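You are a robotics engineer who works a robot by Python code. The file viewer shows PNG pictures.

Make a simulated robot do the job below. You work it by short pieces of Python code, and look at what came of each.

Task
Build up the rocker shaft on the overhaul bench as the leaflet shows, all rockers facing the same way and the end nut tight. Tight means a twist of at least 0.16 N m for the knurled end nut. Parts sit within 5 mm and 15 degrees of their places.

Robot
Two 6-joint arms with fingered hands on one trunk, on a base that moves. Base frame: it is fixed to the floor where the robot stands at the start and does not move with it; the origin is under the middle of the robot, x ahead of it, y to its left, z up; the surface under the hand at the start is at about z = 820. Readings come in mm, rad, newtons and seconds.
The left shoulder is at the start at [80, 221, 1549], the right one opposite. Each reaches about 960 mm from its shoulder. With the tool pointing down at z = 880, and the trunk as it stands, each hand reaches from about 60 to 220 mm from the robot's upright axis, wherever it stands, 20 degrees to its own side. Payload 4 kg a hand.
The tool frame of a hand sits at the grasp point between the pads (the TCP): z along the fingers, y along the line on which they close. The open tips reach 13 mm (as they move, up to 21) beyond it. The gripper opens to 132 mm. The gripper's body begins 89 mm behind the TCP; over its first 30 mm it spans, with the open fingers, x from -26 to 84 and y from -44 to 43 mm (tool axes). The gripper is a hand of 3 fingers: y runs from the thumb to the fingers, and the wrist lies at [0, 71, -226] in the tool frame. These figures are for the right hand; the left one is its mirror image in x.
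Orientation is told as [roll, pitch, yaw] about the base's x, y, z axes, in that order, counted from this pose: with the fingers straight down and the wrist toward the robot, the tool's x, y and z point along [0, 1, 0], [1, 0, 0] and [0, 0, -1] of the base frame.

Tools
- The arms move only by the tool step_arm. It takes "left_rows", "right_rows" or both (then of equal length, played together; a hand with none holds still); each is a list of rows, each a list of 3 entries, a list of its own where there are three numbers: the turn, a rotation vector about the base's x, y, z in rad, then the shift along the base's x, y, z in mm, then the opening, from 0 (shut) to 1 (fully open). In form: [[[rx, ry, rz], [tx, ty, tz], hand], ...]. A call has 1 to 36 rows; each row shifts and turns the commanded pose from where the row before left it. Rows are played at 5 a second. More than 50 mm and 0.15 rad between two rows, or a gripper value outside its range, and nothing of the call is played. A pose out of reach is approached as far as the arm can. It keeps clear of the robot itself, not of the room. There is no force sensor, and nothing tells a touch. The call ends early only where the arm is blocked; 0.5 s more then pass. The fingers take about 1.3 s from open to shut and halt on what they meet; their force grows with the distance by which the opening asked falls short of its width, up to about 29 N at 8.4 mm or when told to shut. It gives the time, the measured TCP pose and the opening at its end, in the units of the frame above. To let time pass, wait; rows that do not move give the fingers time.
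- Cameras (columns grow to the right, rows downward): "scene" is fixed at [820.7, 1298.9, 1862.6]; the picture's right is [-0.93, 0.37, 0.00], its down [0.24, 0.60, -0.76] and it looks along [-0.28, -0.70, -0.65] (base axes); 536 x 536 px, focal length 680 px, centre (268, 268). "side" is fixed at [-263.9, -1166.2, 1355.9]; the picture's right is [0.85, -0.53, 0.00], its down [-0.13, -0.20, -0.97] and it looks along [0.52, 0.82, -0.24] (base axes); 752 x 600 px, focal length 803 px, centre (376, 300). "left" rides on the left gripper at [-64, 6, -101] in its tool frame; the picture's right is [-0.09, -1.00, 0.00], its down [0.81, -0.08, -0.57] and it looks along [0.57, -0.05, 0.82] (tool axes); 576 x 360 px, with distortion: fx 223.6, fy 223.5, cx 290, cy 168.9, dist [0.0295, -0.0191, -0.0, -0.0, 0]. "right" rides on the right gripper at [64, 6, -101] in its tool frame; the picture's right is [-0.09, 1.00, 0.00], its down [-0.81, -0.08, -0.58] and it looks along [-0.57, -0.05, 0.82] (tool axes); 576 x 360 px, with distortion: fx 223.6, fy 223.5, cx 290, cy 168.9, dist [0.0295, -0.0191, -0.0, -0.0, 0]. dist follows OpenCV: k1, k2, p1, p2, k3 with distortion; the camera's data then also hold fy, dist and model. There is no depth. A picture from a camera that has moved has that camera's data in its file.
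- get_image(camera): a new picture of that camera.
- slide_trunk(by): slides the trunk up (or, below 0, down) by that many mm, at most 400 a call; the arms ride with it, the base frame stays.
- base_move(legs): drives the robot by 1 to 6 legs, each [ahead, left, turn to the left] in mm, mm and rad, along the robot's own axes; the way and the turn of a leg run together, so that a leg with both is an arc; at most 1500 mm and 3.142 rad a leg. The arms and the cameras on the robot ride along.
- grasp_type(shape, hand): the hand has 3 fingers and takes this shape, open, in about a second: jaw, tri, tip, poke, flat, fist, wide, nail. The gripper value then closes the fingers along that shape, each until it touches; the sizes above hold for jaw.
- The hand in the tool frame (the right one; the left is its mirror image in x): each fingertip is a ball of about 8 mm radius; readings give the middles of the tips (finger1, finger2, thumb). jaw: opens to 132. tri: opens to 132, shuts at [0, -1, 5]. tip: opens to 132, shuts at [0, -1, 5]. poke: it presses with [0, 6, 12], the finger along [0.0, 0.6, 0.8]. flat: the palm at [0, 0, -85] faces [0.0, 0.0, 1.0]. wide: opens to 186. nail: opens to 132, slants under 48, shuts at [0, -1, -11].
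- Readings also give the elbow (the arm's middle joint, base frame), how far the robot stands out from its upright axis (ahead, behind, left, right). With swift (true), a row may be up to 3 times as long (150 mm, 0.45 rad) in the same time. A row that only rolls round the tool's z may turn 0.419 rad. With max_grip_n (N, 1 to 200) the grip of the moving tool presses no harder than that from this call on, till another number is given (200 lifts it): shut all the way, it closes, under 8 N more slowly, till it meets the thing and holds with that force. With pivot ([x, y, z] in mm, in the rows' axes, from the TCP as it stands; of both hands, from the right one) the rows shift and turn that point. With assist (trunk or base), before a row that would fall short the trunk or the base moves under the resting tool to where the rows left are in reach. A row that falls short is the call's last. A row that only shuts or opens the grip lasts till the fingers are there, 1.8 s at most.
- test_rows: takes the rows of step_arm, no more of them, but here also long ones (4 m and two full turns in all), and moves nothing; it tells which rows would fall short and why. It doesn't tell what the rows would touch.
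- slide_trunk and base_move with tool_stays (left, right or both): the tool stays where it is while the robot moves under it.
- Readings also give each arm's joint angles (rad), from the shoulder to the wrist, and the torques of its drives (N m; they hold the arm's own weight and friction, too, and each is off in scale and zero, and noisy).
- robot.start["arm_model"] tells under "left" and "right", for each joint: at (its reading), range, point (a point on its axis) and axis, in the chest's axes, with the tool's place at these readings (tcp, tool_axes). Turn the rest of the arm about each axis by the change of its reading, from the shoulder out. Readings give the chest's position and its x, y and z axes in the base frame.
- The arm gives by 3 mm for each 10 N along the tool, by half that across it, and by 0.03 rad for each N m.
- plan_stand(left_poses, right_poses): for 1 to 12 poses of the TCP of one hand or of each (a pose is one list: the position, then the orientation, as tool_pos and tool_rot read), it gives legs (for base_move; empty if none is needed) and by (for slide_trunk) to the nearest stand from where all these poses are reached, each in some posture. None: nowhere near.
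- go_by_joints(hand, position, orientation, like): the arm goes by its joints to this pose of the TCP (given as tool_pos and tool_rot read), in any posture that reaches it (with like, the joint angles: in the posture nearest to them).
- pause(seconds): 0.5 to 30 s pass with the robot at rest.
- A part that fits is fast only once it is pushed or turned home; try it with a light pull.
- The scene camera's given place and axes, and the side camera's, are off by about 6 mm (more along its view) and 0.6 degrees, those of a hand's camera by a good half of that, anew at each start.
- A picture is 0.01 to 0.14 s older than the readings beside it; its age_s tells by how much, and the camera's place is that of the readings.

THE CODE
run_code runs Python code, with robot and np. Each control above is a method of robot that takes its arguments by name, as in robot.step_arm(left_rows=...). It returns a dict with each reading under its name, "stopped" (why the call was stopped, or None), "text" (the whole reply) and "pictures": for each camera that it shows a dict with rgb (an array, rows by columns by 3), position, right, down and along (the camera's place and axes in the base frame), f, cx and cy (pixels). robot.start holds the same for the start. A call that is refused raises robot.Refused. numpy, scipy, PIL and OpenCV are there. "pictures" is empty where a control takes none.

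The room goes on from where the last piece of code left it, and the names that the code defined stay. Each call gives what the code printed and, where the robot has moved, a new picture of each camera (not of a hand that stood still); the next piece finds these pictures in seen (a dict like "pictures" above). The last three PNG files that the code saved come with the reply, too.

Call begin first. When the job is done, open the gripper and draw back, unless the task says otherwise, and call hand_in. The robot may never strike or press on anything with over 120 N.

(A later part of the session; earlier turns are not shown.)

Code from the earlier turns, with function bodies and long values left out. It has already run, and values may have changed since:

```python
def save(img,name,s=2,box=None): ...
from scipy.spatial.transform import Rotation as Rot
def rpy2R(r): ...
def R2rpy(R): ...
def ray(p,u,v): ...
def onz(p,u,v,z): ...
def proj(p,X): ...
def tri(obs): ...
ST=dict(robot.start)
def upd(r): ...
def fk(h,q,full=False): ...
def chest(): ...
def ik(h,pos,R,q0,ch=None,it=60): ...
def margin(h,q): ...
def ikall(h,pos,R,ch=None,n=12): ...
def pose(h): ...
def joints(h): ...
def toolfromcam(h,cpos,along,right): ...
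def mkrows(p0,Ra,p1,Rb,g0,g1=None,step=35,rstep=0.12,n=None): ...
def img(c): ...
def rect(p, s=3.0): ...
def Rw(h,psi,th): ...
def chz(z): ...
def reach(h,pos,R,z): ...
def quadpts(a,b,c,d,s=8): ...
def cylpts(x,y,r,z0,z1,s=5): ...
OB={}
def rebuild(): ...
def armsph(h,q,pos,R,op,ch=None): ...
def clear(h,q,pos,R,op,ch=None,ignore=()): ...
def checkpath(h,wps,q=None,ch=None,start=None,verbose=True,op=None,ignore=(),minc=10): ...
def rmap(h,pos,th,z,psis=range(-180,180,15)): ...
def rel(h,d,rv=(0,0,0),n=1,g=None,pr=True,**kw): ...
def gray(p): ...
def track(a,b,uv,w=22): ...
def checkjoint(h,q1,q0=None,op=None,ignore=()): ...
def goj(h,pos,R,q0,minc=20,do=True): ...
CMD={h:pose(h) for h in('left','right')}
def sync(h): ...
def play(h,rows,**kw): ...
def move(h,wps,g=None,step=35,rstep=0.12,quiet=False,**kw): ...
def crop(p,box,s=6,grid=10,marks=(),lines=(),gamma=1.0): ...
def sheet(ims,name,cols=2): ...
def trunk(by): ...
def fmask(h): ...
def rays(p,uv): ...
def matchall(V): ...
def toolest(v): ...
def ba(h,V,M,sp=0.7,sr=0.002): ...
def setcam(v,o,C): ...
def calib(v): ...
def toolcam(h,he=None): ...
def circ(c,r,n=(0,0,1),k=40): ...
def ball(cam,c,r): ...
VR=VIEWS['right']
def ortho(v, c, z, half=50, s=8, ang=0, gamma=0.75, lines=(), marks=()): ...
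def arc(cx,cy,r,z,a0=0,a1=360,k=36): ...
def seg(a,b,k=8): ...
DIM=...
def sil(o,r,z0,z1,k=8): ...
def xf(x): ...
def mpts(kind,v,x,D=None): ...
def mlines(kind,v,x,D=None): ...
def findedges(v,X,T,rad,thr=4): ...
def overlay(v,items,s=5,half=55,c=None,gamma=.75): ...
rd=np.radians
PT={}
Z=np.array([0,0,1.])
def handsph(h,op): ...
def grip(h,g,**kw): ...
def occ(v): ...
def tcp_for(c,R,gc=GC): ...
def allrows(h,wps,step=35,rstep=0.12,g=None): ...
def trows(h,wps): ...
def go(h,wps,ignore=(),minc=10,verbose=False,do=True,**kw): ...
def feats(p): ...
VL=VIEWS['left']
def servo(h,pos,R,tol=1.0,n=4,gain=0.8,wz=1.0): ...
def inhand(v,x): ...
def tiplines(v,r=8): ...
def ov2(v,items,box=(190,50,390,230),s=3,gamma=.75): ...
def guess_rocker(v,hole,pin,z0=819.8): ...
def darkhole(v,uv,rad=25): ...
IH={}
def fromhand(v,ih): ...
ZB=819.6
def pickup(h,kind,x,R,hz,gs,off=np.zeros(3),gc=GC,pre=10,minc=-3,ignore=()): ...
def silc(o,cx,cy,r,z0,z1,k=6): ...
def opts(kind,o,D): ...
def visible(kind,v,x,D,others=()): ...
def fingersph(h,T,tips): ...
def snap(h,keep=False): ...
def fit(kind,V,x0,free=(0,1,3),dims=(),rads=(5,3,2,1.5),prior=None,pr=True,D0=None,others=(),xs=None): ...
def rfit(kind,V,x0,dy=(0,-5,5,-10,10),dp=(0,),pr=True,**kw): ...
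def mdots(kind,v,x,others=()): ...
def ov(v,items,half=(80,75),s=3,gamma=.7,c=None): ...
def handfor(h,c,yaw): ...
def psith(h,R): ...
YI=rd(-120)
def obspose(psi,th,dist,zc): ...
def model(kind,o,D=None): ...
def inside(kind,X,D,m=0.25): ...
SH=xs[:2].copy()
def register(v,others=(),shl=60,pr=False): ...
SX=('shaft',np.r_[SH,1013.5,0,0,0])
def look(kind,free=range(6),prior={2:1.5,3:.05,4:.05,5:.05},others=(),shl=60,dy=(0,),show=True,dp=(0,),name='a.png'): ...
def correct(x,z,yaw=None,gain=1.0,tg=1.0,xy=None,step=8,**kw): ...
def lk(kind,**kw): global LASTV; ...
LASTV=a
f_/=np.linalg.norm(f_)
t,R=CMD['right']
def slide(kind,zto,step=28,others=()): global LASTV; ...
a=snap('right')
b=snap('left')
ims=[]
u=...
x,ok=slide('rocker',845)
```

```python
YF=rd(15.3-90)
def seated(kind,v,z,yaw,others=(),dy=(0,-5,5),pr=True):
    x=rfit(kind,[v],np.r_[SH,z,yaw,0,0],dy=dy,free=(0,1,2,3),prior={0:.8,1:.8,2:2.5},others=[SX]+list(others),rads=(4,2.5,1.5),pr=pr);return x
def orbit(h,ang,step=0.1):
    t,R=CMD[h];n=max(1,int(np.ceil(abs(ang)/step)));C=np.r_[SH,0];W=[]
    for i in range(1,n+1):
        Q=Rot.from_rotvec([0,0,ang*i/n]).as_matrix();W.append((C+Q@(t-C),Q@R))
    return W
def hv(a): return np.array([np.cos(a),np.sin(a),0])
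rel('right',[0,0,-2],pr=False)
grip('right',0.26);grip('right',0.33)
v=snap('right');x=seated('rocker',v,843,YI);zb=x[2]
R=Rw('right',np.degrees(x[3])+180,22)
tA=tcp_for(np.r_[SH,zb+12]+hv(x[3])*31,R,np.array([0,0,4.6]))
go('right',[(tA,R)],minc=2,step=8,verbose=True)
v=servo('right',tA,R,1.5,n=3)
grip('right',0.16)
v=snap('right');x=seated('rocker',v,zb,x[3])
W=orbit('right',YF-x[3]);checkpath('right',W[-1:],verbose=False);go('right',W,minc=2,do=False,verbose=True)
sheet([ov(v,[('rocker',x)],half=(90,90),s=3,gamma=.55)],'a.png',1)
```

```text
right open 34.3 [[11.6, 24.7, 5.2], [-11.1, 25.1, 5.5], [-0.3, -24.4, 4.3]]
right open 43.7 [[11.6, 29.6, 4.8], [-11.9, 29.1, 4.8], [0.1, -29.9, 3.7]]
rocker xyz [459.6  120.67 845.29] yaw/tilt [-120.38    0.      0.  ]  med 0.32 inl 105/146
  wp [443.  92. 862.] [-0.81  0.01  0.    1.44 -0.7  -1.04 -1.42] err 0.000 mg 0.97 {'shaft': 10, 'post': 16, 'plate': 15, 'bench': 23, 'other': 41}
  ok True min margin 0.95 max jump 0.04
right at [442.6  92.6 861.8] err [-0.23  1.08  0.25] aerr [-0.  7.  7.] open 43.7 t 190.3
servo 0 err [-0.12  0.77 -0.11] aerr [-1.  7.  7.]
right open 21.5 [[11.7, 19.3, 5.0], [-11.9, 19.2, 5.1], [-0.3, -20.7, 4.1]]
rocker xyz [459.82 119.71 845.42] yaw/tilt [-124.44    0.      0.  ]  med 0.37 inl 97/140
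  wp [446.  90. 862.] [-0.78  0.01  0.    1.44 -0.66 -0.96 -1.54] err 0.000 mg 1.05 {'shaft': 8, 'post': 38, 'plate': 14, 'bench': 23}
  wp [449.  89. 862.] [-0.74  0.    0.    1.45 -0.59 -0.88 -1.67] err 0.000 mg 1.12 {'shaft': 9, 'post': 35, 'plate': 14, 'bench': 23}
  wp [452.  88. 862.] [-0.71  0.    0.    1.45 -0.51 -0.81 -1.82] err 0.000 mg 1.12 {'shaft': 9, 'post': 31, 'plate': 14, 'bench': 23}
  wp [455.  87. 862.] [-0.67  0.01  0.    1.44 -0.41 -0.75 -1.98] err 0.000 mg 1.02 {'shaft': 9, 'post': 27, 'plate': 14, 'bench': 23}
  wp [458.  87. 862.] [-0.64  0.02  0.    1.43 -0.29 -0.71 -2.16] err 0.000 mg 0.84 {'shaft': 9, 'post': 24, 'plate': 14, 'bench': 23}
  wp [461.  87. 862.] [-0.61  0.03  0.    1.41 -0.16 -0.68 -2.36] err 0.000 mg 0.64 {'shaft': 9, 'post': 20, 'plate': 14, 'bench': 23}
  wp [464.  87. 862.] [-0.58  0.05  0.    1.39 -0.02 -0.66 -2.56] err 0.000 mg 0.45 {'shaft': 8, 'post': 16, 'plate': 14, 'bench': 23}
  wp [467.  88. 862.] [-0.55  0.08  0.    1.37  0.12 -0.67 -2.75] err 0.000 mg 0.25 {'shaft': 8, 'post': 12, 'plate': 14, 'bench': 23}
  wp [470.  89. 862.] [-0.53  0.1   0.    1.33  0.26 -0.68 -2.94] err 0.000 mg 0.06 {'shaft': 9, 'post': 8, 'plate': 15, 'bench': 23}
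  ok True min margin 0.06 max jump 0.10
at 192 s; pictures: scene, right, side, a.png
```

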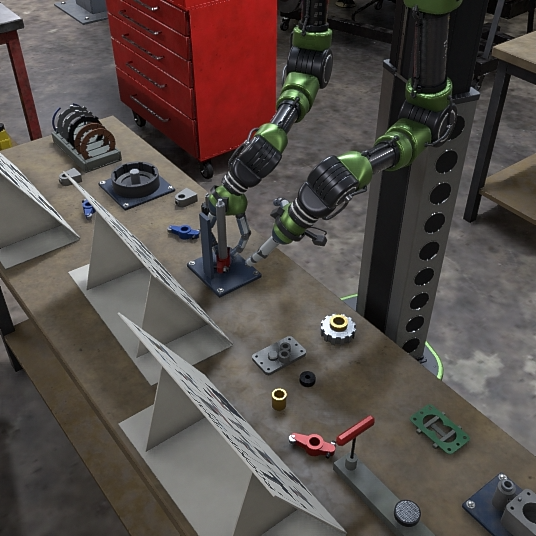

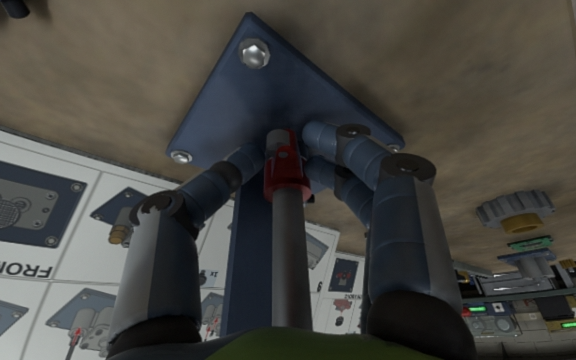

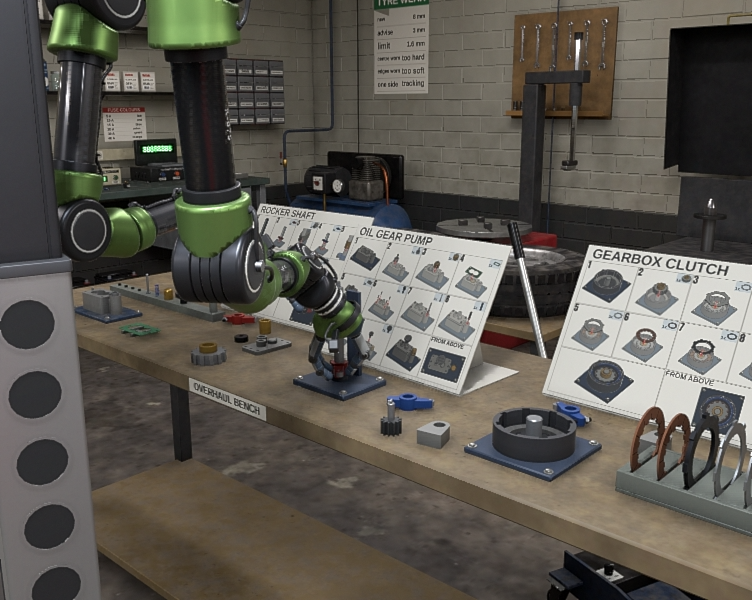

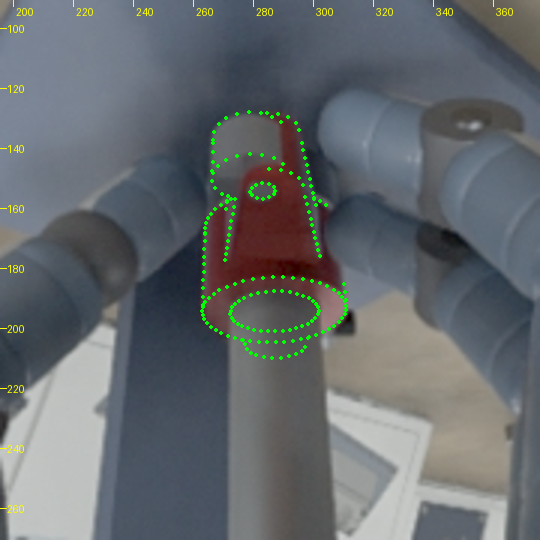

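```python
def swing(x,zb,others=(),amax=40,tol=1.8):
    ang=min(YF-x[3],rd(amax))
    go('right',orbit('right',ang),minc=2,quiet=True)
    y=x[3]+ang
    for i in range(5):
        v=snap('right');x=seated('rocker',v,zb,y,others,dy=(0,-4,4));e=YF-x[3]
        print('  yaw error %.1f'%np.degrees(-e))
        if abs(e)<rd(tol) or e<0 or i==4: break
        d=hv(x[3]+np.pi/2)*np.clip(e*24,0,4);rel('right',d,pr=False);y=x[3]+e*.7
    return v,x
v,x=swing(x,zb)
sheet([ov(v,[('rocker',x)],half=(90,70),s=3,gamma=.55)],'a.png',1)
```

```text
rocker xyz [458.61 121.47 844.12] yaw/tilt [-85.15   0.     0.  ]  med 0.34 inl 84/128
  yaw error -10.5
rocker xyz [458.71 121.89 844.84] yaw/tilt [-76.66   0.     0.  ]  med 0.33 inl 85/122
  yaw error -2.0
rocker xyz [458.83 121.63 844.84] yaw/tilt [-75.16   0.     0.  ]  med 0.36 inl 83/123
  yaw error -0.5
at 195 s; pictures: scene, right, side, a.png
```

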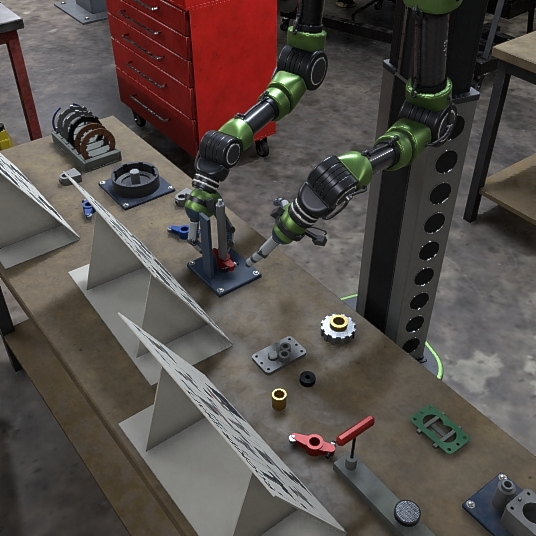

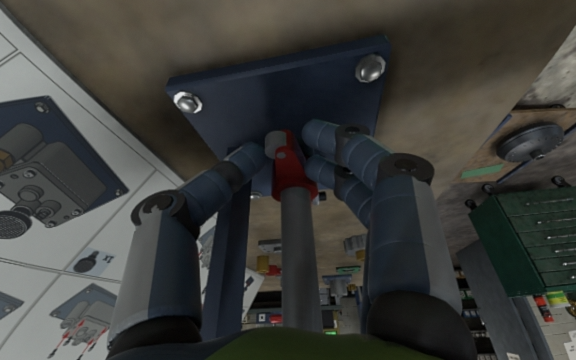

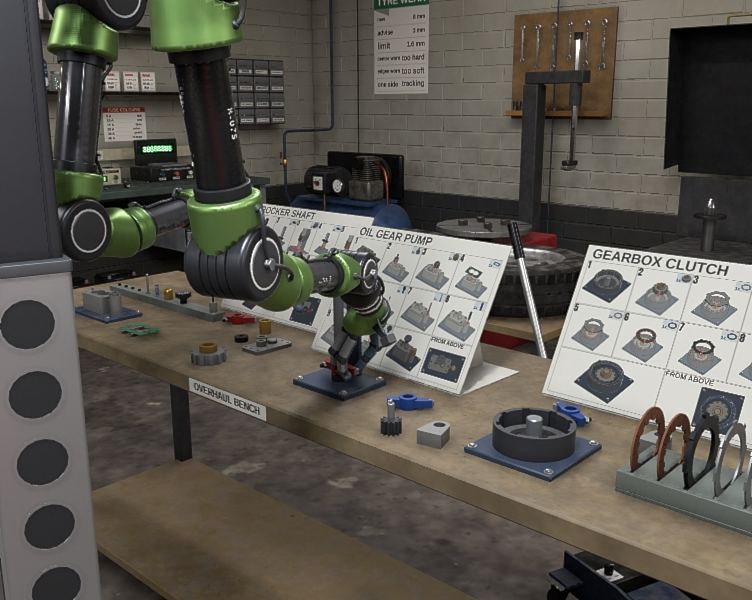

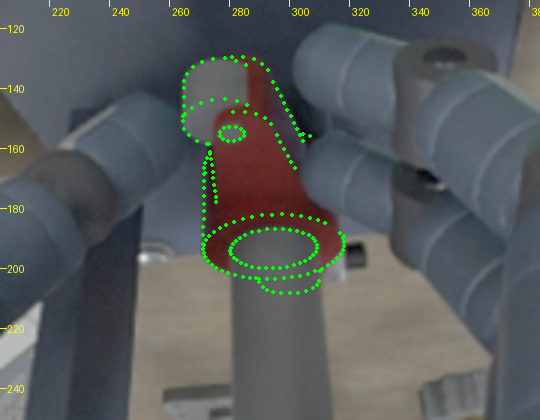

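```python
def retreat():
    grip('right',0.28)
    t,R=CMD['right'];o=hv(YF)
    go('right',[(t+o*30+Z*6,R),(t+o*60+Z*60,Rw('right',85,10))],minc=2,step=15,quiet=True)
retreat()
v=snap('right');x=seated('rocker',v,845,YF);STACK=[('rocker',x)]
sheet([ov(v,STACK,half=(70,60),s=3,gamma=.55)],'a.png',1)
for z in(1520,1460,1400):
    for th in(24,):
        rmap('right',[470,-189,838],th,z,(205,213));rmap('right',[470,-189,930],th,z,(205,213))
for z in(1520,1587):
    for th in(24,30): rmap('right',[459,120,1065],th,z,(23,30));rmap('right',[459,120,890],th,z,(23,30))
```

```text
right open 35.9 [[11.8, 26.4, 6.6], [-11.6, 27.6, 6.4], [-0.6, -27.8, 4.3]]
rocker xyz [459.88 119.78 845.04] yaw/tilt [-74.71   0.     0.  ]  med 0.20 inl 70/84
r [470, -189, 838] th 24 z 1520  205:0.16(1.3) 213:0.12(1.2)
r [470, -189, 930] th 24 z 1520 
r [470, -189, 838] th 24 z 1460 
r [470, -189, 930] th 24 z 1460 
r [470, -189, 838] th 24 z 1400 
r [470, -189, 930] th 24 z 1400 
r [459, 120, 1065] th 24 z 1520  23:0.08(-1.2) 30:0.16(-1.3)
r [459, 120, 890] th 24 z 1520  23:0.43(-0.8) 30:0.51(-0.9)
r [459, 120, 1065] th 30 z 1520  23:0.15(-1.1) 30:0.24(-1.2)
r [459, 120, 890] th 30 z 1520  23:0.48(-0.7) 30:0.57(-0.8)
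r [459, 120, 1065] th 24 z 1587  23:0.20(-1.1) 30:0.29(-1.2)
r [459, 120, 890] th 24 z 1587  23:0.59(-0.7) 30:0.67(-0.8)
r [459, 120, 1065] th 30 z 1587  23:0.27(-1.0) 30:0.36(-1.1)
r [459, 120, 890] th 30 z 1587  23:0.63(-0.6) 30:0.72(-0.7)
at 198 s; pictures: scene, right, side, a.png
```

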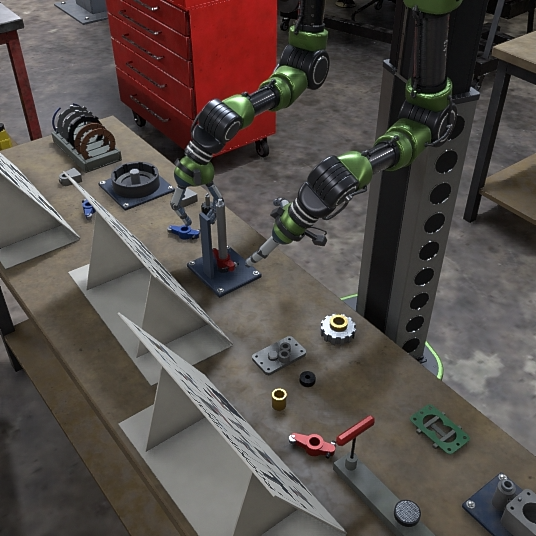

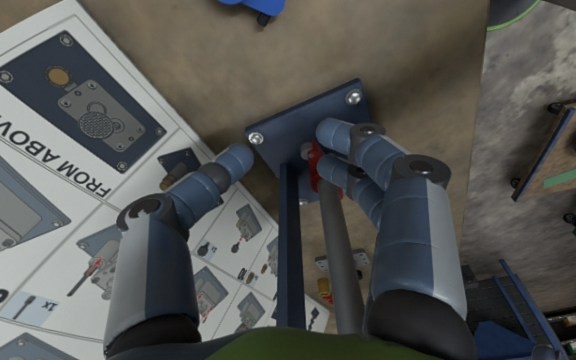

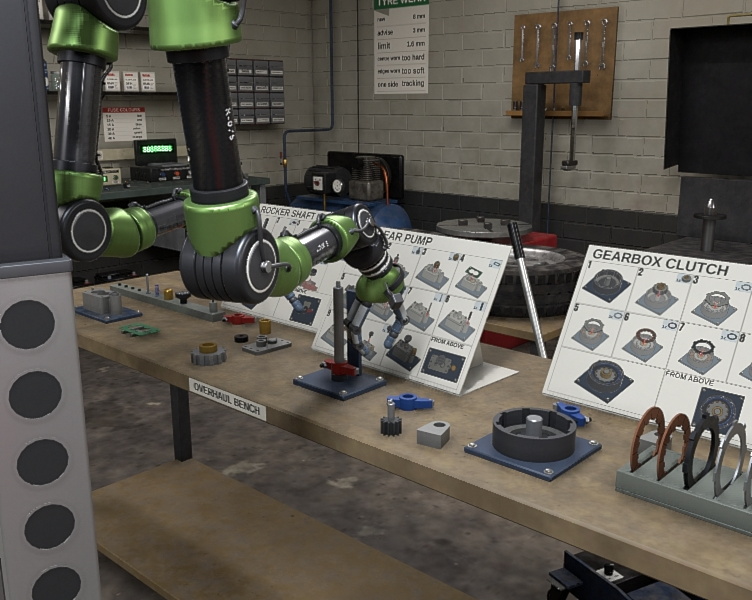

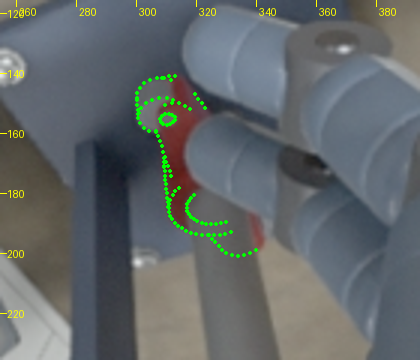

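```python
for dx in(0,50):
  for z in(1500,1530,1550,1570,1587):
    s=''
    for th in(0,22):
        for pz in(838,860):
            q,e=ik('right',[470-dx,-189,pz],Rw('right',208,th),[0,0.5,0,1,0.5,-1.7,1.3],chz(z))
            s+='  th%d z%d: %s'%(th,pz,'%.2f/%.2f'%(q[3],q[5]) if e<.003 else '   -   ')
    print(dx,z,s)
# far parts
for bx_,by_ in((0,0),(60,-200),(90,-300)):
  for z in(1480,1400,1330):
    s=''
    for nm,pos,psi,th in(('p2',[740,-407,838],20,0),('p2',[740,-407,838],20,-8),('b2',[706,-247,838],75,0),('b2',[706,-247,838],68,10)):
        q,e=ik('right',np.array(pos)-[bx_,by_,0],Rw('right',psi,th),[0,0.6,0,1,-0.5,-1.3,-2],chz(z))
        s+='  %s: %s'%(nm,'%.2f(%.2f,%.2f,%.2f)'%(margin('right',q),q[3],q[5],q[6]) if e<.003 else '   -   ')
    print(bx_,by_,z,s)
```

```text
0 1500   th0 z838: 1.35/-1.84  th0 z860: 1.42/-1.90  th22 z838: 0.95/-1.94  th22 z860:    -   
0 1530   th0 z838: 1.23/-1.76  th0 z860: 1.31/-1.82  th22 z838: 0.77/-1.83  th22 z860: 0.90/-1.91
0 1550   th0 z838: 1.14/-1.71  th0 z860: 1.23/-1.77  th22 z838: 0.60/-1.73  th22 z860: 0.78/-1.84
0 1570   th0 z838: 1.04/-1.65  th0 z860: 1.15/-1.71  th22 z838: 0.23/-1.54  th22 z860: 0.62/-1.74
0 1587   th0 z838: 0.94/-1.59  th0 z860: 1.06/-1.66  th22 z838:    -     th22 z860: 0.39/-1.62
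50 1500   th0 z838: 1.51/-1.87  th0 z860: 1.58/-1.92  th22 z838: 1.19/-2.01  th22 z860:    -   
50 1530   th0 z838: 1.40/-1.79  th0 z860: 1.48/-1.85  th22 z838: 1.05/-1.91  th22 z860: 1.15/-1.98
50 1550   th0 z838: 1.32/-1.74  th0 z860: 1.41/-1.80  th22 z838: 0.94/-1.85  th22 z860: 1.06/-1.92
50 1570   th0 z838: 1.23/-1.69  th0 z860: 1.33/-1.75  th22 z838: 0.82/-1.77  th22 z860: 0.96/-1.85
50 1587   th0 z838: 1.15/-1.64  th0 z860: 1.25/-1.70  th22 z838: 0.68/-1.69  th22 z860: 0.85/-1.79
0 0 1480   p2:    -     p2:    -     b2: 0.26(0.74,-0.65,-2.74)  b2: 0.31(0.81,-0.63,-2.69)
0 0 1400   p2:    -     p2:    -     b2: 0.17(1.10,-0.93,-2.83)  b2: 0.27(1.15,-0.90,-2.73)
0 0 1330   p2: 0.67(0.70,-1.22,-1.98)  p2:    -     b2: 0.13(1.30,-1.13,-2.88)  b2: 0.25(1.34,-1.10,-2.75)
60 -200 1480   p2: 0.44(0.48,-1.15,-1.48)  p2:    -     b2: 0.73(0.92,-0.86,-2.28)  b2: 0.84(1.03,-0.82,-2.16)
60 -200 1400   p2: 0.59(0.96,-1.42,-1.72)  p2: 0.56(0.71,-1.44,-1.72)  b2: 0.58(1.23,-1.10,-2.42)  b2: 0.71(1.31,-1.05,-2.29)
60 -200 1330   p2: 0.43(1.18,-1.58,-1.85)  p2: 0.38(0.98,-1.62,-1.88)  b2: 0.49(1.41,-1.28,-2.51)  b2: 0.64(1.49,-1.24,-2.36)
90 -300 1480   p2: 0.54(0.57,-1.30,-1.38)  p2:    -     b2: 0.76(0.80,-0.92,-2.04)  b2: 0.91(0.95,-0.89,-1.92)
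90 -300 1400   p2: 0.46(1.00,-1.55,-1.59)  p2: 0.43(0.76,-1.57,-1.61)  b2: 0.78(1.14,-1.16,-2.22)  b2: 0.89(1.25,-1.12,-2.07)
90 -300 1330   p2: 0.30(1.21,-1.70,-1.72)  p2: 0.26(1.02,-1.75,-1.76)  b2: 0.68(1.33,-1.33,-2.32)  b2: 0.71(1.43,-1.29,-2.17)
at 198 s; pictures: none, as the robot has not moved
```

```python
def jwps(h,q0,q1,n=None):
    cp,cR=chest();n=n or int(np.abs(q1-q0).max()/0.25)+2;W=[]
    for u in np.linspace(0,1,n+1)[1:]:
        t,R=fk(h,q0*(1-u)+q1*u);W.append((cR@t+cp,cR@R))
    return W
def goj(h,pos,R,q0,minc=20,do=True):
    q,e=ik(h,pos,R,q0);print('  q',q,'e',round(e,4),'mg %.2f'%margin(h,q))
    assert e<0.005
    assert checkjoint(h,q)>minc
    if do:
        r=upd(robot.go_by_joints(hand=h,position=[float(x) for x in pos],orientation=R2rpy(R).tolist(),like=q.tolist()))
        CMD[h]=(np.array(pos,float),R)
        print(h,'at',pose(h)[0],joints(h),r['stopped'],'t',ST['time'])
        if np.linalg.norm(pose(h)[0]-pos)>6: sync(h);raise RuntimeError('off')
OB['b1']=cylpts(503.5,-50,45,820,842);rebuild()
go('right',[([470,-60,960],Rw('right',70,5)),([470,-190,950],Rw('right',40,0))])
go('left',[([410,330,1000],Rw('left',-15,20))])
trunk(1555-ST['chest position'][2])
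grip('right',0.45)
x=PT['p1'];psi=np.degrees(x[3])+90+10
Rp=Rw('right',psi,24);tg=tcp_for(np.r_[x[:2],ZB+15]+hv(x[3]+np.pi/2)*2,Rp);print(psi,tg)
Rh=Rw('right',psi-25,0);th=np.array([tg[0],tg[1],925])
goj('right',th,Rh,[0,0.3,0,1.4,0.5,-1.7,1.7],do=False)
q,_=ik('right',th,Rh,[0,0.3,0,1.4,0.5,-1.7,1.7])
checkpath('right',[(tg+[0,0,45],Rw('right',psi-10,10)),(tg+[0,0,12],Rp),(tg,Rp)],start=(th,Rh),q=q)
```

```text
right at [ 472.1 -193.   950.4] err [ 2.1 -3.   0.4] aerr [0. 3. 3.] open 35.7 t 200.5
left at [ 410.2  331.7 1003.3] err [0.2 1.7 3.3] aerr [-3. -7.  3.] open 132.0 t 202.4
trunk [0.5, -0.5, 1553.9] None [ 410.4  330.7 1035.5] [ 472.2 -191.6  982.1]
right open 57.8 [[11.7, 37.2, 6.4], [-12.2, 36.4, 6.1], [-0.1, -38.0, 4.4]]
215.22813311631177 [ 469.63 -188.15  838.8 ]
  q [ 0.09  0.07  0.    1.52  0.68 -1.75  1.38] e 0.0 mg 0.25
  joint path clear {'drum': 62, 'gear': 52} zmin 924
  wp [ 470. -188.  884.] [ 0.03  0.24  0.    1.16  0.56 -1.86  1.2 ] err 0.000 mg 0.15 {'drum': 47, 'gear': 22, 'bench': 48}
  wp [ 470. -188.  851.] [-0.06  0.54  0.    0.54  0.4  -1.77  1.11] err 0.000 mg 0.23 {'drum': 24, 'gear': 9, 'bench': 12}
  wp [ 470. -188.  839.] [-0.06  0.63  0.    0.32  0.39 -1.66  1.06] err 0.000 mg 0.29 {'drum': 18, 'gear': 9, 'bench': 0}
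  ok False min margin 0.15 max jump 0.21
at 204 s; pictures: scene, right, left, side
```

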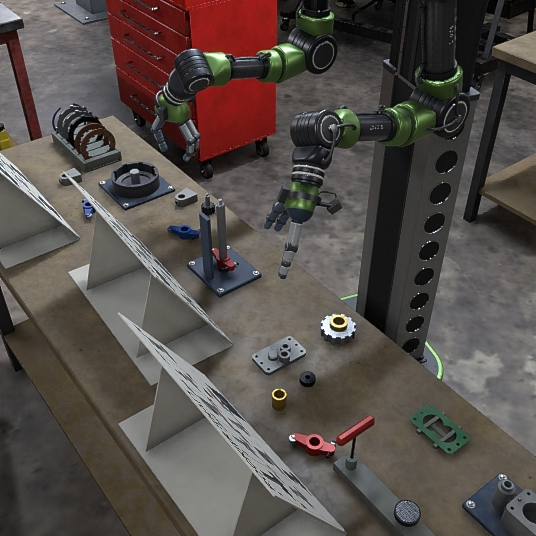

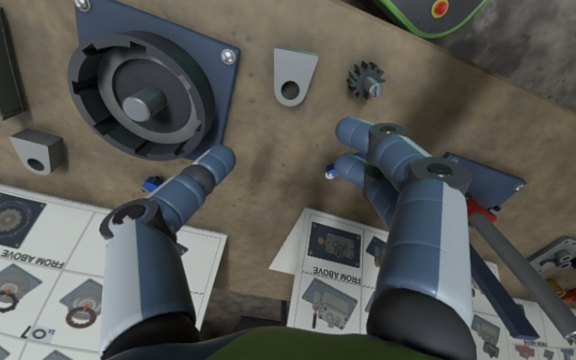

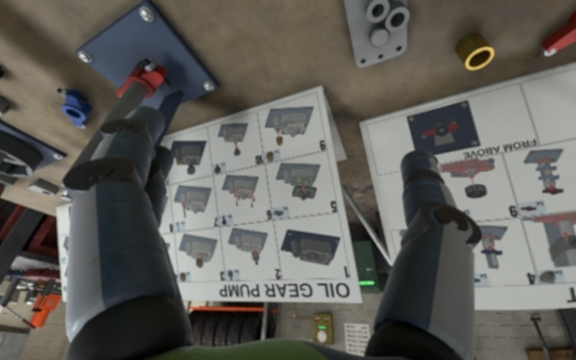

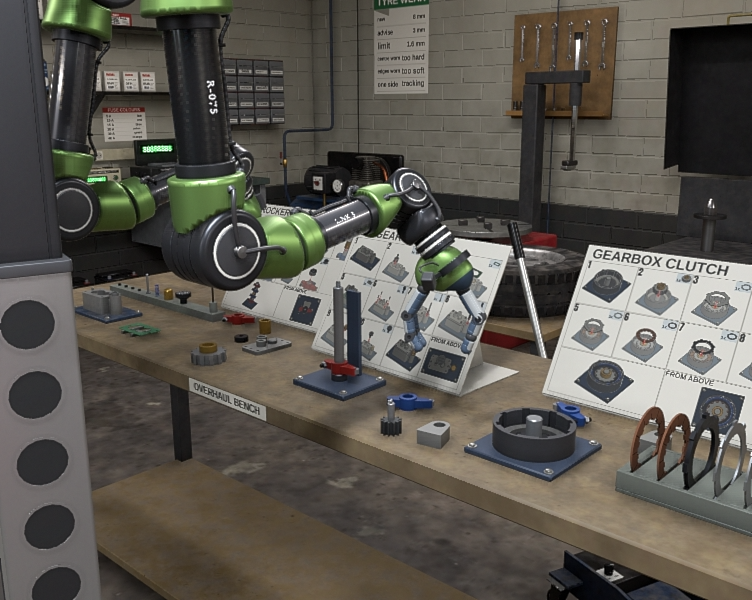

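```python
OB['gear']=np.vstack([cylpts(417,-127,15,820,842),cylpts(417,-127,6,840,873)]);rebuild()
trunk(-10)
def gojw(h,pos,R,q0,**kw):
    q,e=ik(h,pos,R,q0);assert e<.005
    W=jwps(h,joints(h),q)[:-1]+[(np.array(pos,float),R)]
    for i in range(0,len(W),6): go(h,W[i:i+6],quiet=i+6<len(W),**kw)
gojw('right',th,Rh,[0,0.3,0,1.4,0.5,-1.7,1.7])
v=snap('right');x=fit('ped',[v],PT['p1'])
go('right',[(tg+[0,0,42],Rw('right',psi-12,6)),(tg+[0,0,24],Rw('right',psi-4,14))],minc=5,verbose=True)
v=snap('right');x=fit('ped',[v],x)
go('right',[(tg+[0,0,8],Rp),(tg,Rp)],minc=-3,verbose=True,do=False)
```

```text
trunk [1.4, 0.6, 1547.0] None [ 411.1  331.1 1025.3] [ 472.1 -192.3  972.2]
right at [ 470.3 -187.6  925. ] err [0.67 0.55 0.  ] aerr [-3. -1. -3.] open 58.1 t 216.0
ped xyz [ 472.11 -189.78  819.72] yaw/tilt [115.31   0.     0.  ]  med 0.11 inl 125/135
  wp [ 470. -188.  881.] [ 0.05  0.19  0.    1.26  0.59 -1.83  1.19] err 0.000 mg 0.18 {'drum': 45, 'gear': 29, 'bench': 46}
  wp [ 470. -188.  863.] [-0.    0.32  0.    1.    0.49 -1.87  1.13] err 0.000 mg 0.14 {'drum': 31, 'gear': 20, 'bench': 26}
  ok True min margin 0.14 max jump 0.09
right at [ 470.2 -186.8  863. ] err [0.57 1.35 0.2 ] aerr [-2. -2. -3.] open 58.1 t 217.6
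ped xyz [ 471.61 -189.51  819.72] yaw/tilt [115.02   0.     0.  ]  med 0.13 inl 140/146
  wp [ 470. -188.  847.] [-0.06  0.52  0.    0.59  0.4  -1.8   1.12] err 0.000 mg 0.21 {'drum': 22, 'gear': 16, 'bench': 8}
  wp [ 470. -188.  839.] [-0.06  0.55  0.    0.49  0.4  -1.75  1.1 ] err 0.000 mg 0.26 {'drum': 18, 'gear': 12, 'bench': 0}
  ok True min margin 0.15 max jump 0.18
at 218 s; pictures: scene, right, left, side
```

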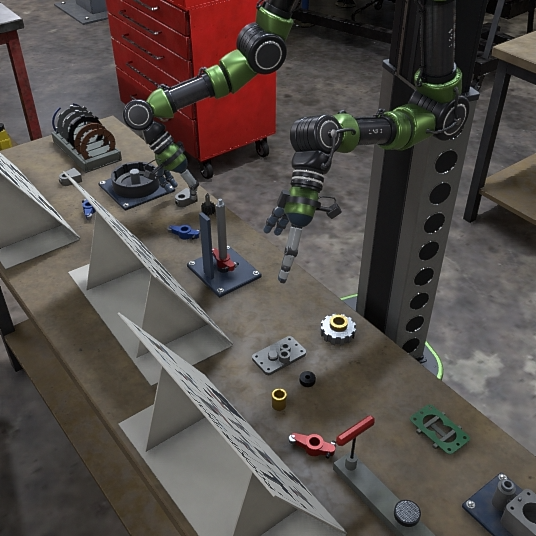

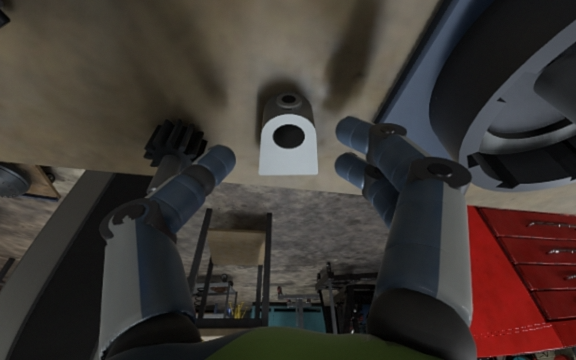

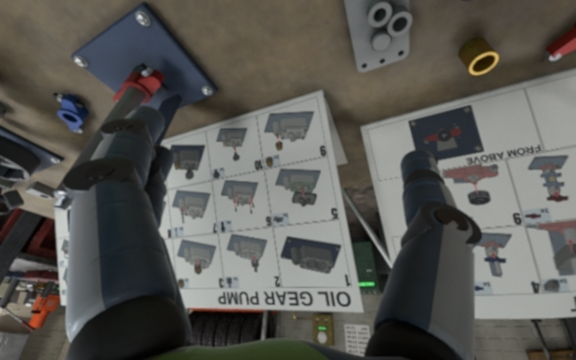

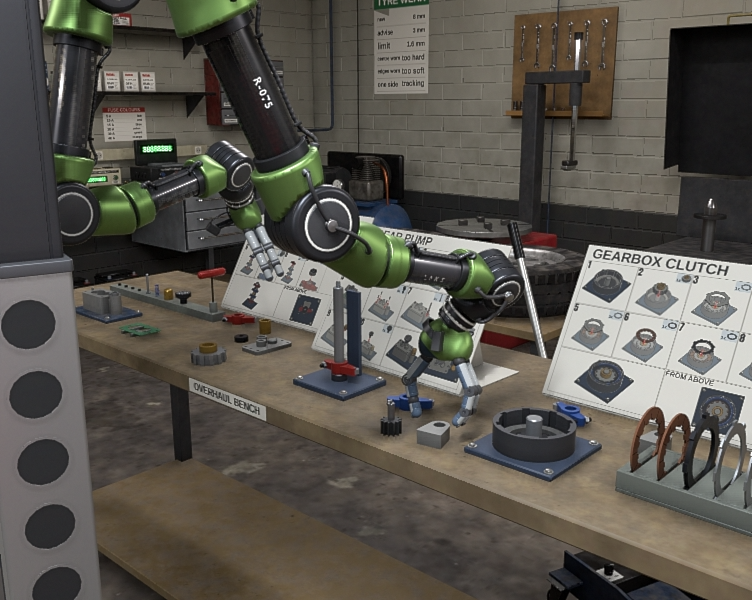

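```python
v,x=pickup('right','ped',x,Rp,15.5,(0.36,0.30,0.255,0.21),off=np.array([0,2.,0]),gc=np.array([0,0.3,4.6]),pre=8)
a0=ov(v,[('ped',x)],half=(75,70),s=3)
xb=fit('ped',[v],x,free=range(6),prior={2:1,4:.1,5:.1})
t,R=CMD['right']
go('right',[(t+Z*10,R),(t+Z*26,Rw('right',psi-4,14)),(t+Z*50,Rw('right',psi-12,4))],minc=-3,step=8)
v=snap('right');x0=fromhand(v,IH['right']);print(x0[:3],np.degrees(x0[3:]))
x=fit('ped',[v],x0,free=range(6),prior={2:2,4:.1,5:.1})
sheet([a0,ov(v,[('ped',x)],half=(75,70),s=3)],'a.png')
```

```text
servo 0 err [-0.63  1.17 -0.77] aerr [-3. -1. -3.]
ped xyz [ 471.02 -188.98  819.6 ] yaw/tilt [115.63   0.     0.  ]  med 0.21 inl 132/150
residual [-0.08  0.09 -0.29] 0
ped xyz [ 473.71 -191.04  819.6 ] yaw/tilt [112.87   0.     0.  ]  med 0.22 inl 99/119
held: open 32.1 [ 12.1  23.    5.  -11.7  24.4   5.6  -0.1 -21.8   3.4] in hand [ 7.26  3.1  18.22]
ped xyz [ 472.77 -191.32  818.92] yaw/tilt [112.67   0.53   0.22]  med 0.10 inl 107/119
right at [ 472.1 -188.5  891.4] err [0.89 1.19 1.33] aerr [ 1.  2. -5.] open 32.1 t 226.7
[ 479.11 -188.8   872.81] [101.43   8.14 -18.28]
ped xyz [ 478.22 -188.74  871.4 ] yaw/tilt [100.84   8.88 -18.47]  med 0.14 inl 113/118
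at 227 s; pictures: scene, right, side, a.png
```

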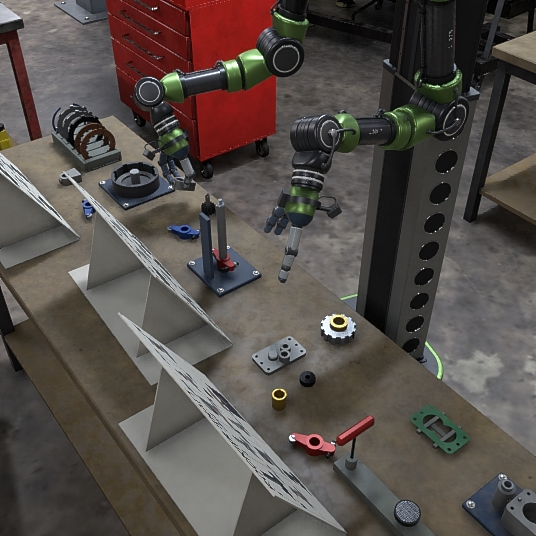

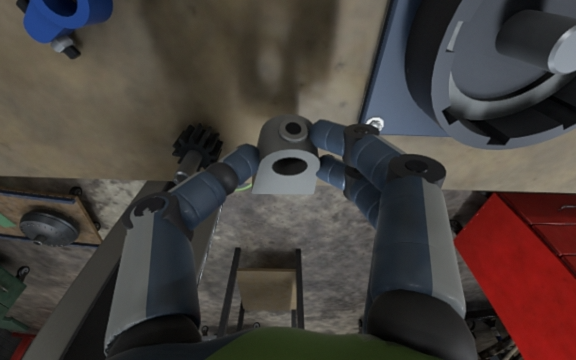

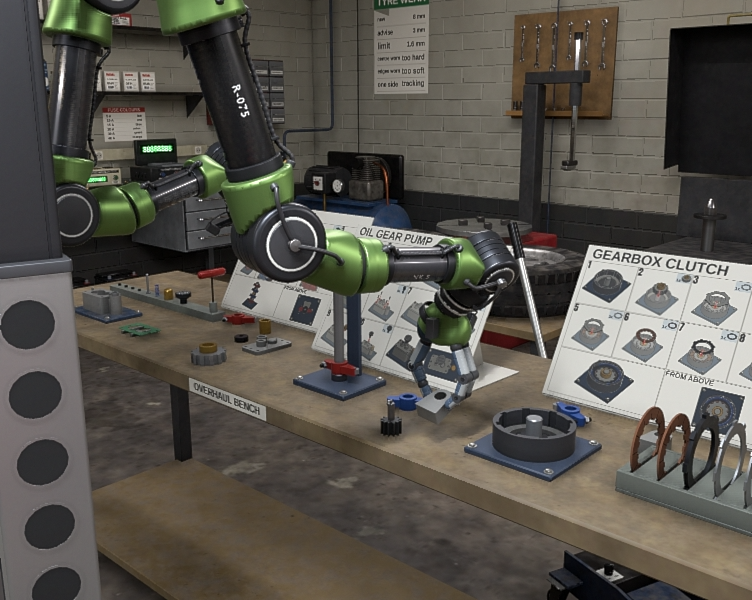

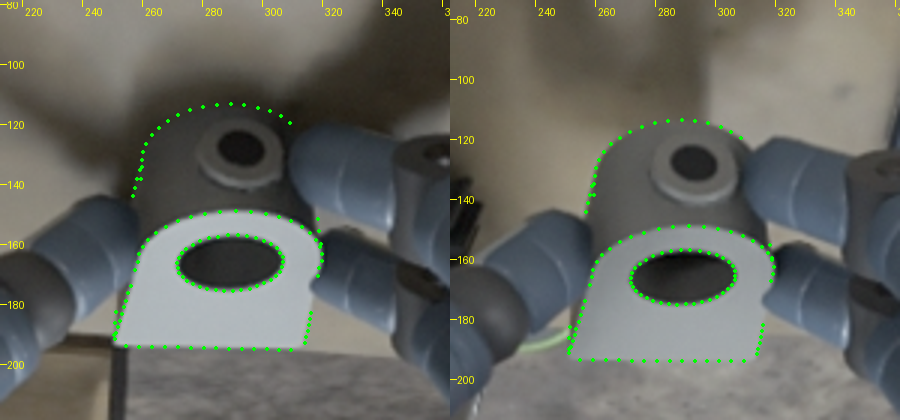

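```python
IH['right']=inhand(v,x)
go('right',[([470,-188,945],Rw('right',186,-3))])
gojw('right',[460,-170,990],Rw('right',30,20),[-0.3,0,0,1.8,-0.6,-1.3,-1.6],minc=35)
trunk(1585-ST['chest position'][2])
v=snap('right');x=fit('ped',[v],fromhand(v,IH['right']),free=range(6),prior={2:2,4:.1,5:.1});print(inhand(v,x)[0]-IH['right'][0]);IH['right']=inhand(v,x)
YP=rd(DIM['pyaw']-90)
t1,R1=handfor('right',np.r_[SH,1040],YP);print(t1,psith('right',R1))
go('right',[([450,-20,1066],R1),(t1+Z*6,R1),(t1,R1)],verbose=True,do=False)
checkpath('right',[(t1-[0,0,172],R1)],start=(t1,R1),q=ik('right',t1,R1,[-.8,0,0,2,-.6,-1.5,-1.2])[0])
```

```text
right at [ 469.7 -187.1  943. ] err [-0.3  0.9 -2. ] aerr [-1.  3. -1.] open 32.1 t 228.1
right at [ 458.8 -169.6  991.1] err [-1.2  0.4  1.1] aerr [ 1. -0. -1.] open 31.9 t 237.8
trunk [0.8, -0.3, 1585.6] None [ 411.6  330.6 1064.3] [ 460.  -170.6 1030.2]
ped xyz [ 459.59 -167.12 1008.51] yaw/tilt [-72.52  -2.72   3.63]  med 0.14 inl 110/117
[-0.42 -0.32  0.61]
[ 458.13  116.15 1060.99] (np.float64(27.698744130777428), np.float64(24.43167142757069))
  wp [ 450.  -20. 1066.] [-0.7  -0.1   0.    1.97 -0.76 -1.61 -1.33] err 0.000 mg 0.40 {}
  wp [ 458.  116. 1067.] [-0.93  0.18  0.    1.65 -0.8  -1.73 -1.15] err 0.000 mg 0.27 {'shaft': 28, 'other': 42}
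  wp [ 458.  116. 1061.] [-0.93  0.17  0.    1.63 -0.8  -1.72 -1.14] err 0.000 mg 0.28 {'shaft': 24, 'other': 42}
  ok True min margin 0.27 max jump 0.04
  wp [458. 116. 889.] [-0.93  0.24  0.    1.03 -0.81 -1.35 -0.75] err 0.000 mg 0.66 {'shaft': 5, 'post': 24, 'plate': 42, 'other': 44}
  ok False min margin 0.31 max jump 0.07
at 239 s; pictures: scene, right, left, side
```

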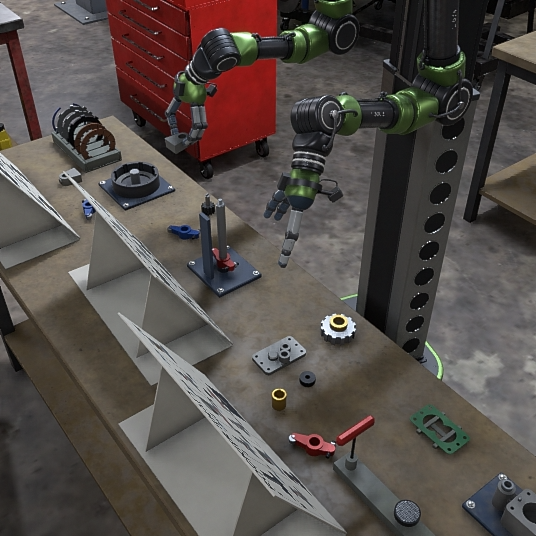

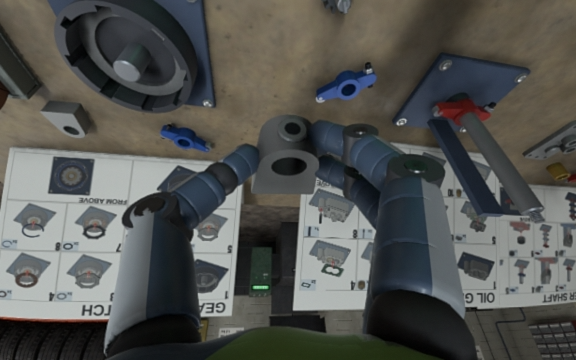

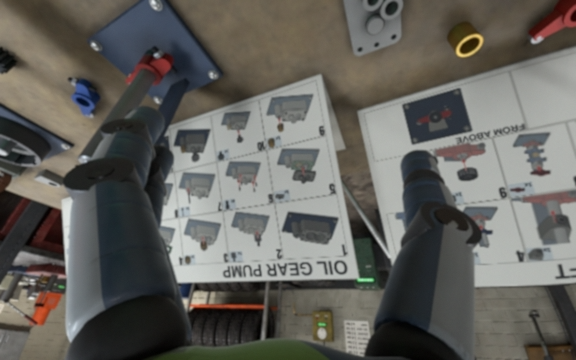

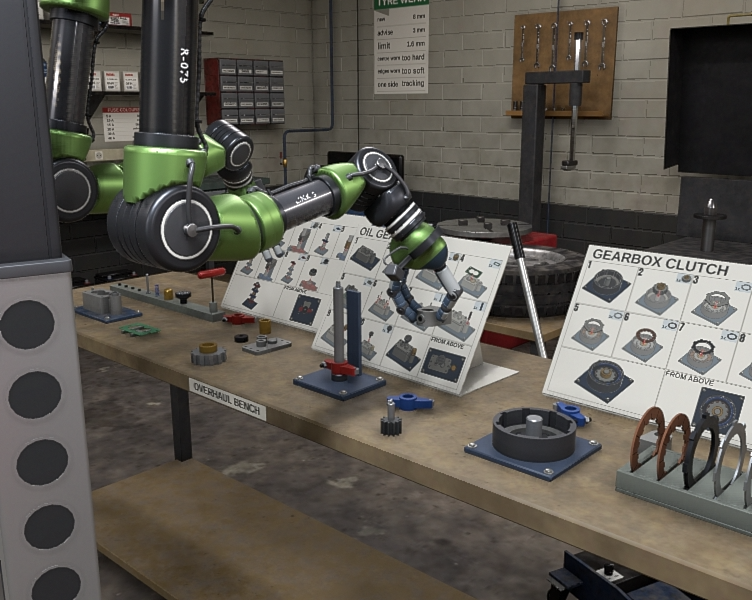

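```python
go('right',[([450,-20,1066],R1),(t1+Z*6,R1),(t1,R1)])
def findobs(H,zc=1020,dist=235,dns=(15,25),rolls=(120,135,150,165),zt=1020):
    out=[]
    cam=np.r_[SH,zc]+dist*hv(rd(H));d=np.r_[SH,zt]-cam;d/=np.linalg.norm(d)
    for dn in dns:
        al=Rot.from_rotvec(np.cross(d,-Z)/np.linalg.norm(np.cross(d,-Z))*rd(dn)).apply(d)
        for roll in rolls:
            right=Rot.from_rotvec(al*rd(roll)).apply(np.cross(al,Z));t,R=toolfromcam('left',cam,al,right)
            q,e=ik('left',t,R,[0.4,-0.2,0,2,0,-1,-1.5],it=30)
            if e<2e-3 and margin('left',q)>.18 and q[1]>-0.4:
                c=clear('left',q,t,R,132);out.append((t,R));print(len(out)-1,H,dn,roll,t,q,{k:round(x) for k,x in c.items() if x<70})
    return out
C=findobs(97,1025,dns=(12,20))
```

```text
right at [ 459.1  117.8 1060.5] err [ 0.97  1.65 -0.49] aerr [ 1.  1. -3.] open 29.9 t 241.3
0 97 12 120 [440.09 235.58 994.6 ] [ 0.4   0.2   0.    1.28  0.47 -1.64 -2.71] {'other': 47}
1 97 20 120 [439.43 240.92 978.52] [ 0.36  0.19  0.    1.31  0.34 -1.61 -2.67] {'other': 54}
at 241 s; pictures: scene, right, side
```

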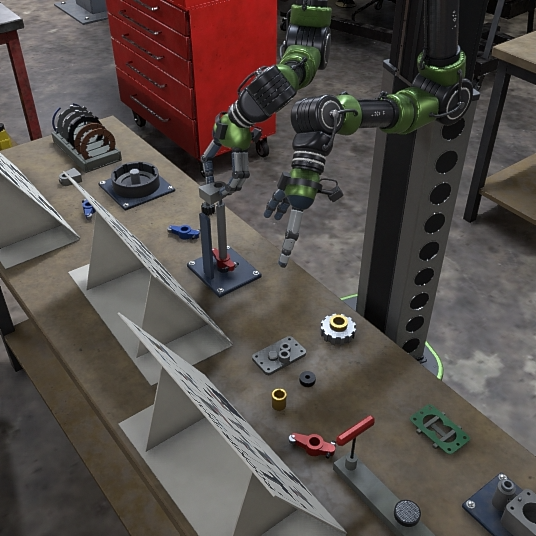

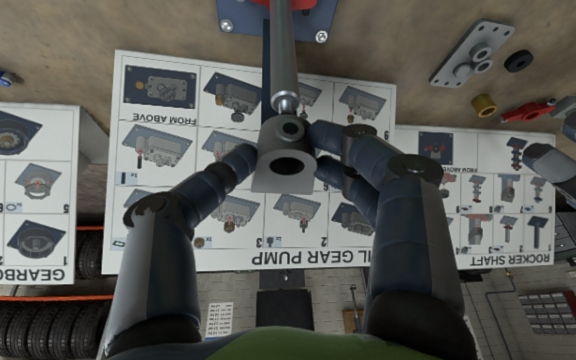

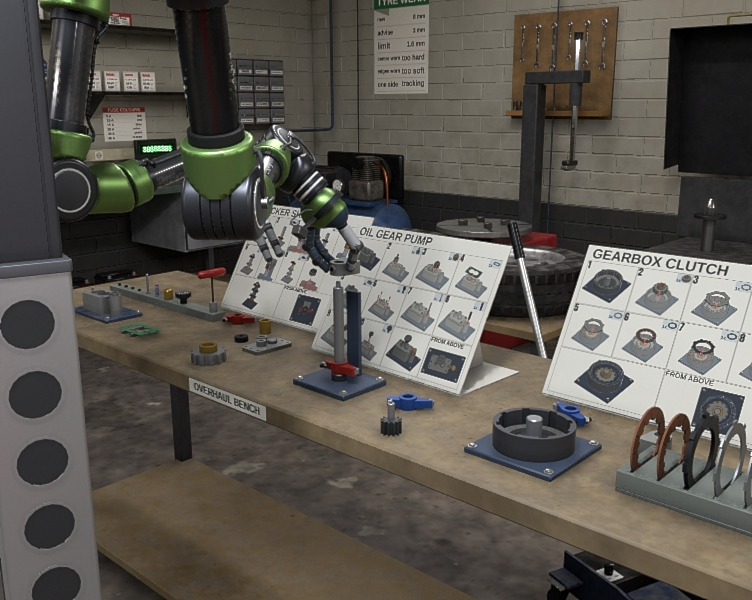

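```python
OBSP=C[1]
go('left',[OBSP])
x=lk('ped',show=False)
correct(x,1029,YP);x=lk('ped',show=False)
correct(x,1018,YP,gain=.8,tg=.7);x=lk('ped')
t,R=CMD['right'];checkpath('right',[(t-[0,0,150],R)])
```

```text
left at [438.9 240.5 976.6] err [-0.53 -0.42 -1.92] aerr [-3. -4. -5.] open 132.0 t 244.0
ped xyz [ 460.58  120.84 1038.06] yaw/tilt [-73.82   1.58   1.82]  med 0.19 inl 169/217
  off axis [1.2  1.09] cam shifts [ 1.32 -0.19 -1.91] [-0.07  1.04 -1.91] scores 61 65 in hand [ 7.51  2.52 18.99]
ped xyz [ 456.77  119.09 1031.11] yaw/tilt [-74.44   0.56  -0.55]  med 0.20 inl 164/217
  off axis [-2.61 -0.66] cam shifts [-0.21 -0.27 -0.  ] [-0.06  1.16 -1.77] scores 46 71 in hand [ 6.64  2.44 20.03]
ped xyz [ 459.38  119.23 1017.07] yaw/tilt [-74.31  -0.74   0.14]  med 0.19 inl 133/189
  off axis [-0.   -0.52] cam shifts [ 0.26  0.6  -0.  ] [-0.03  0.92 -1.69] scores 39 62 in hand [ 7.36  2.37 19.32]
  wp [458. 116. 889.] [-0.95  0.25  0.    1.01 -0.85 -1.38 -0.72] err 0.000 mg 0.63 {'shaft': 4, 'post': 22, 'plate': 41, 'bench': 50, 'other': 30}
  ok False min margin 0.34 max jump 0.07
at 247 s; pictures: scene, right, left, side, a.png
```

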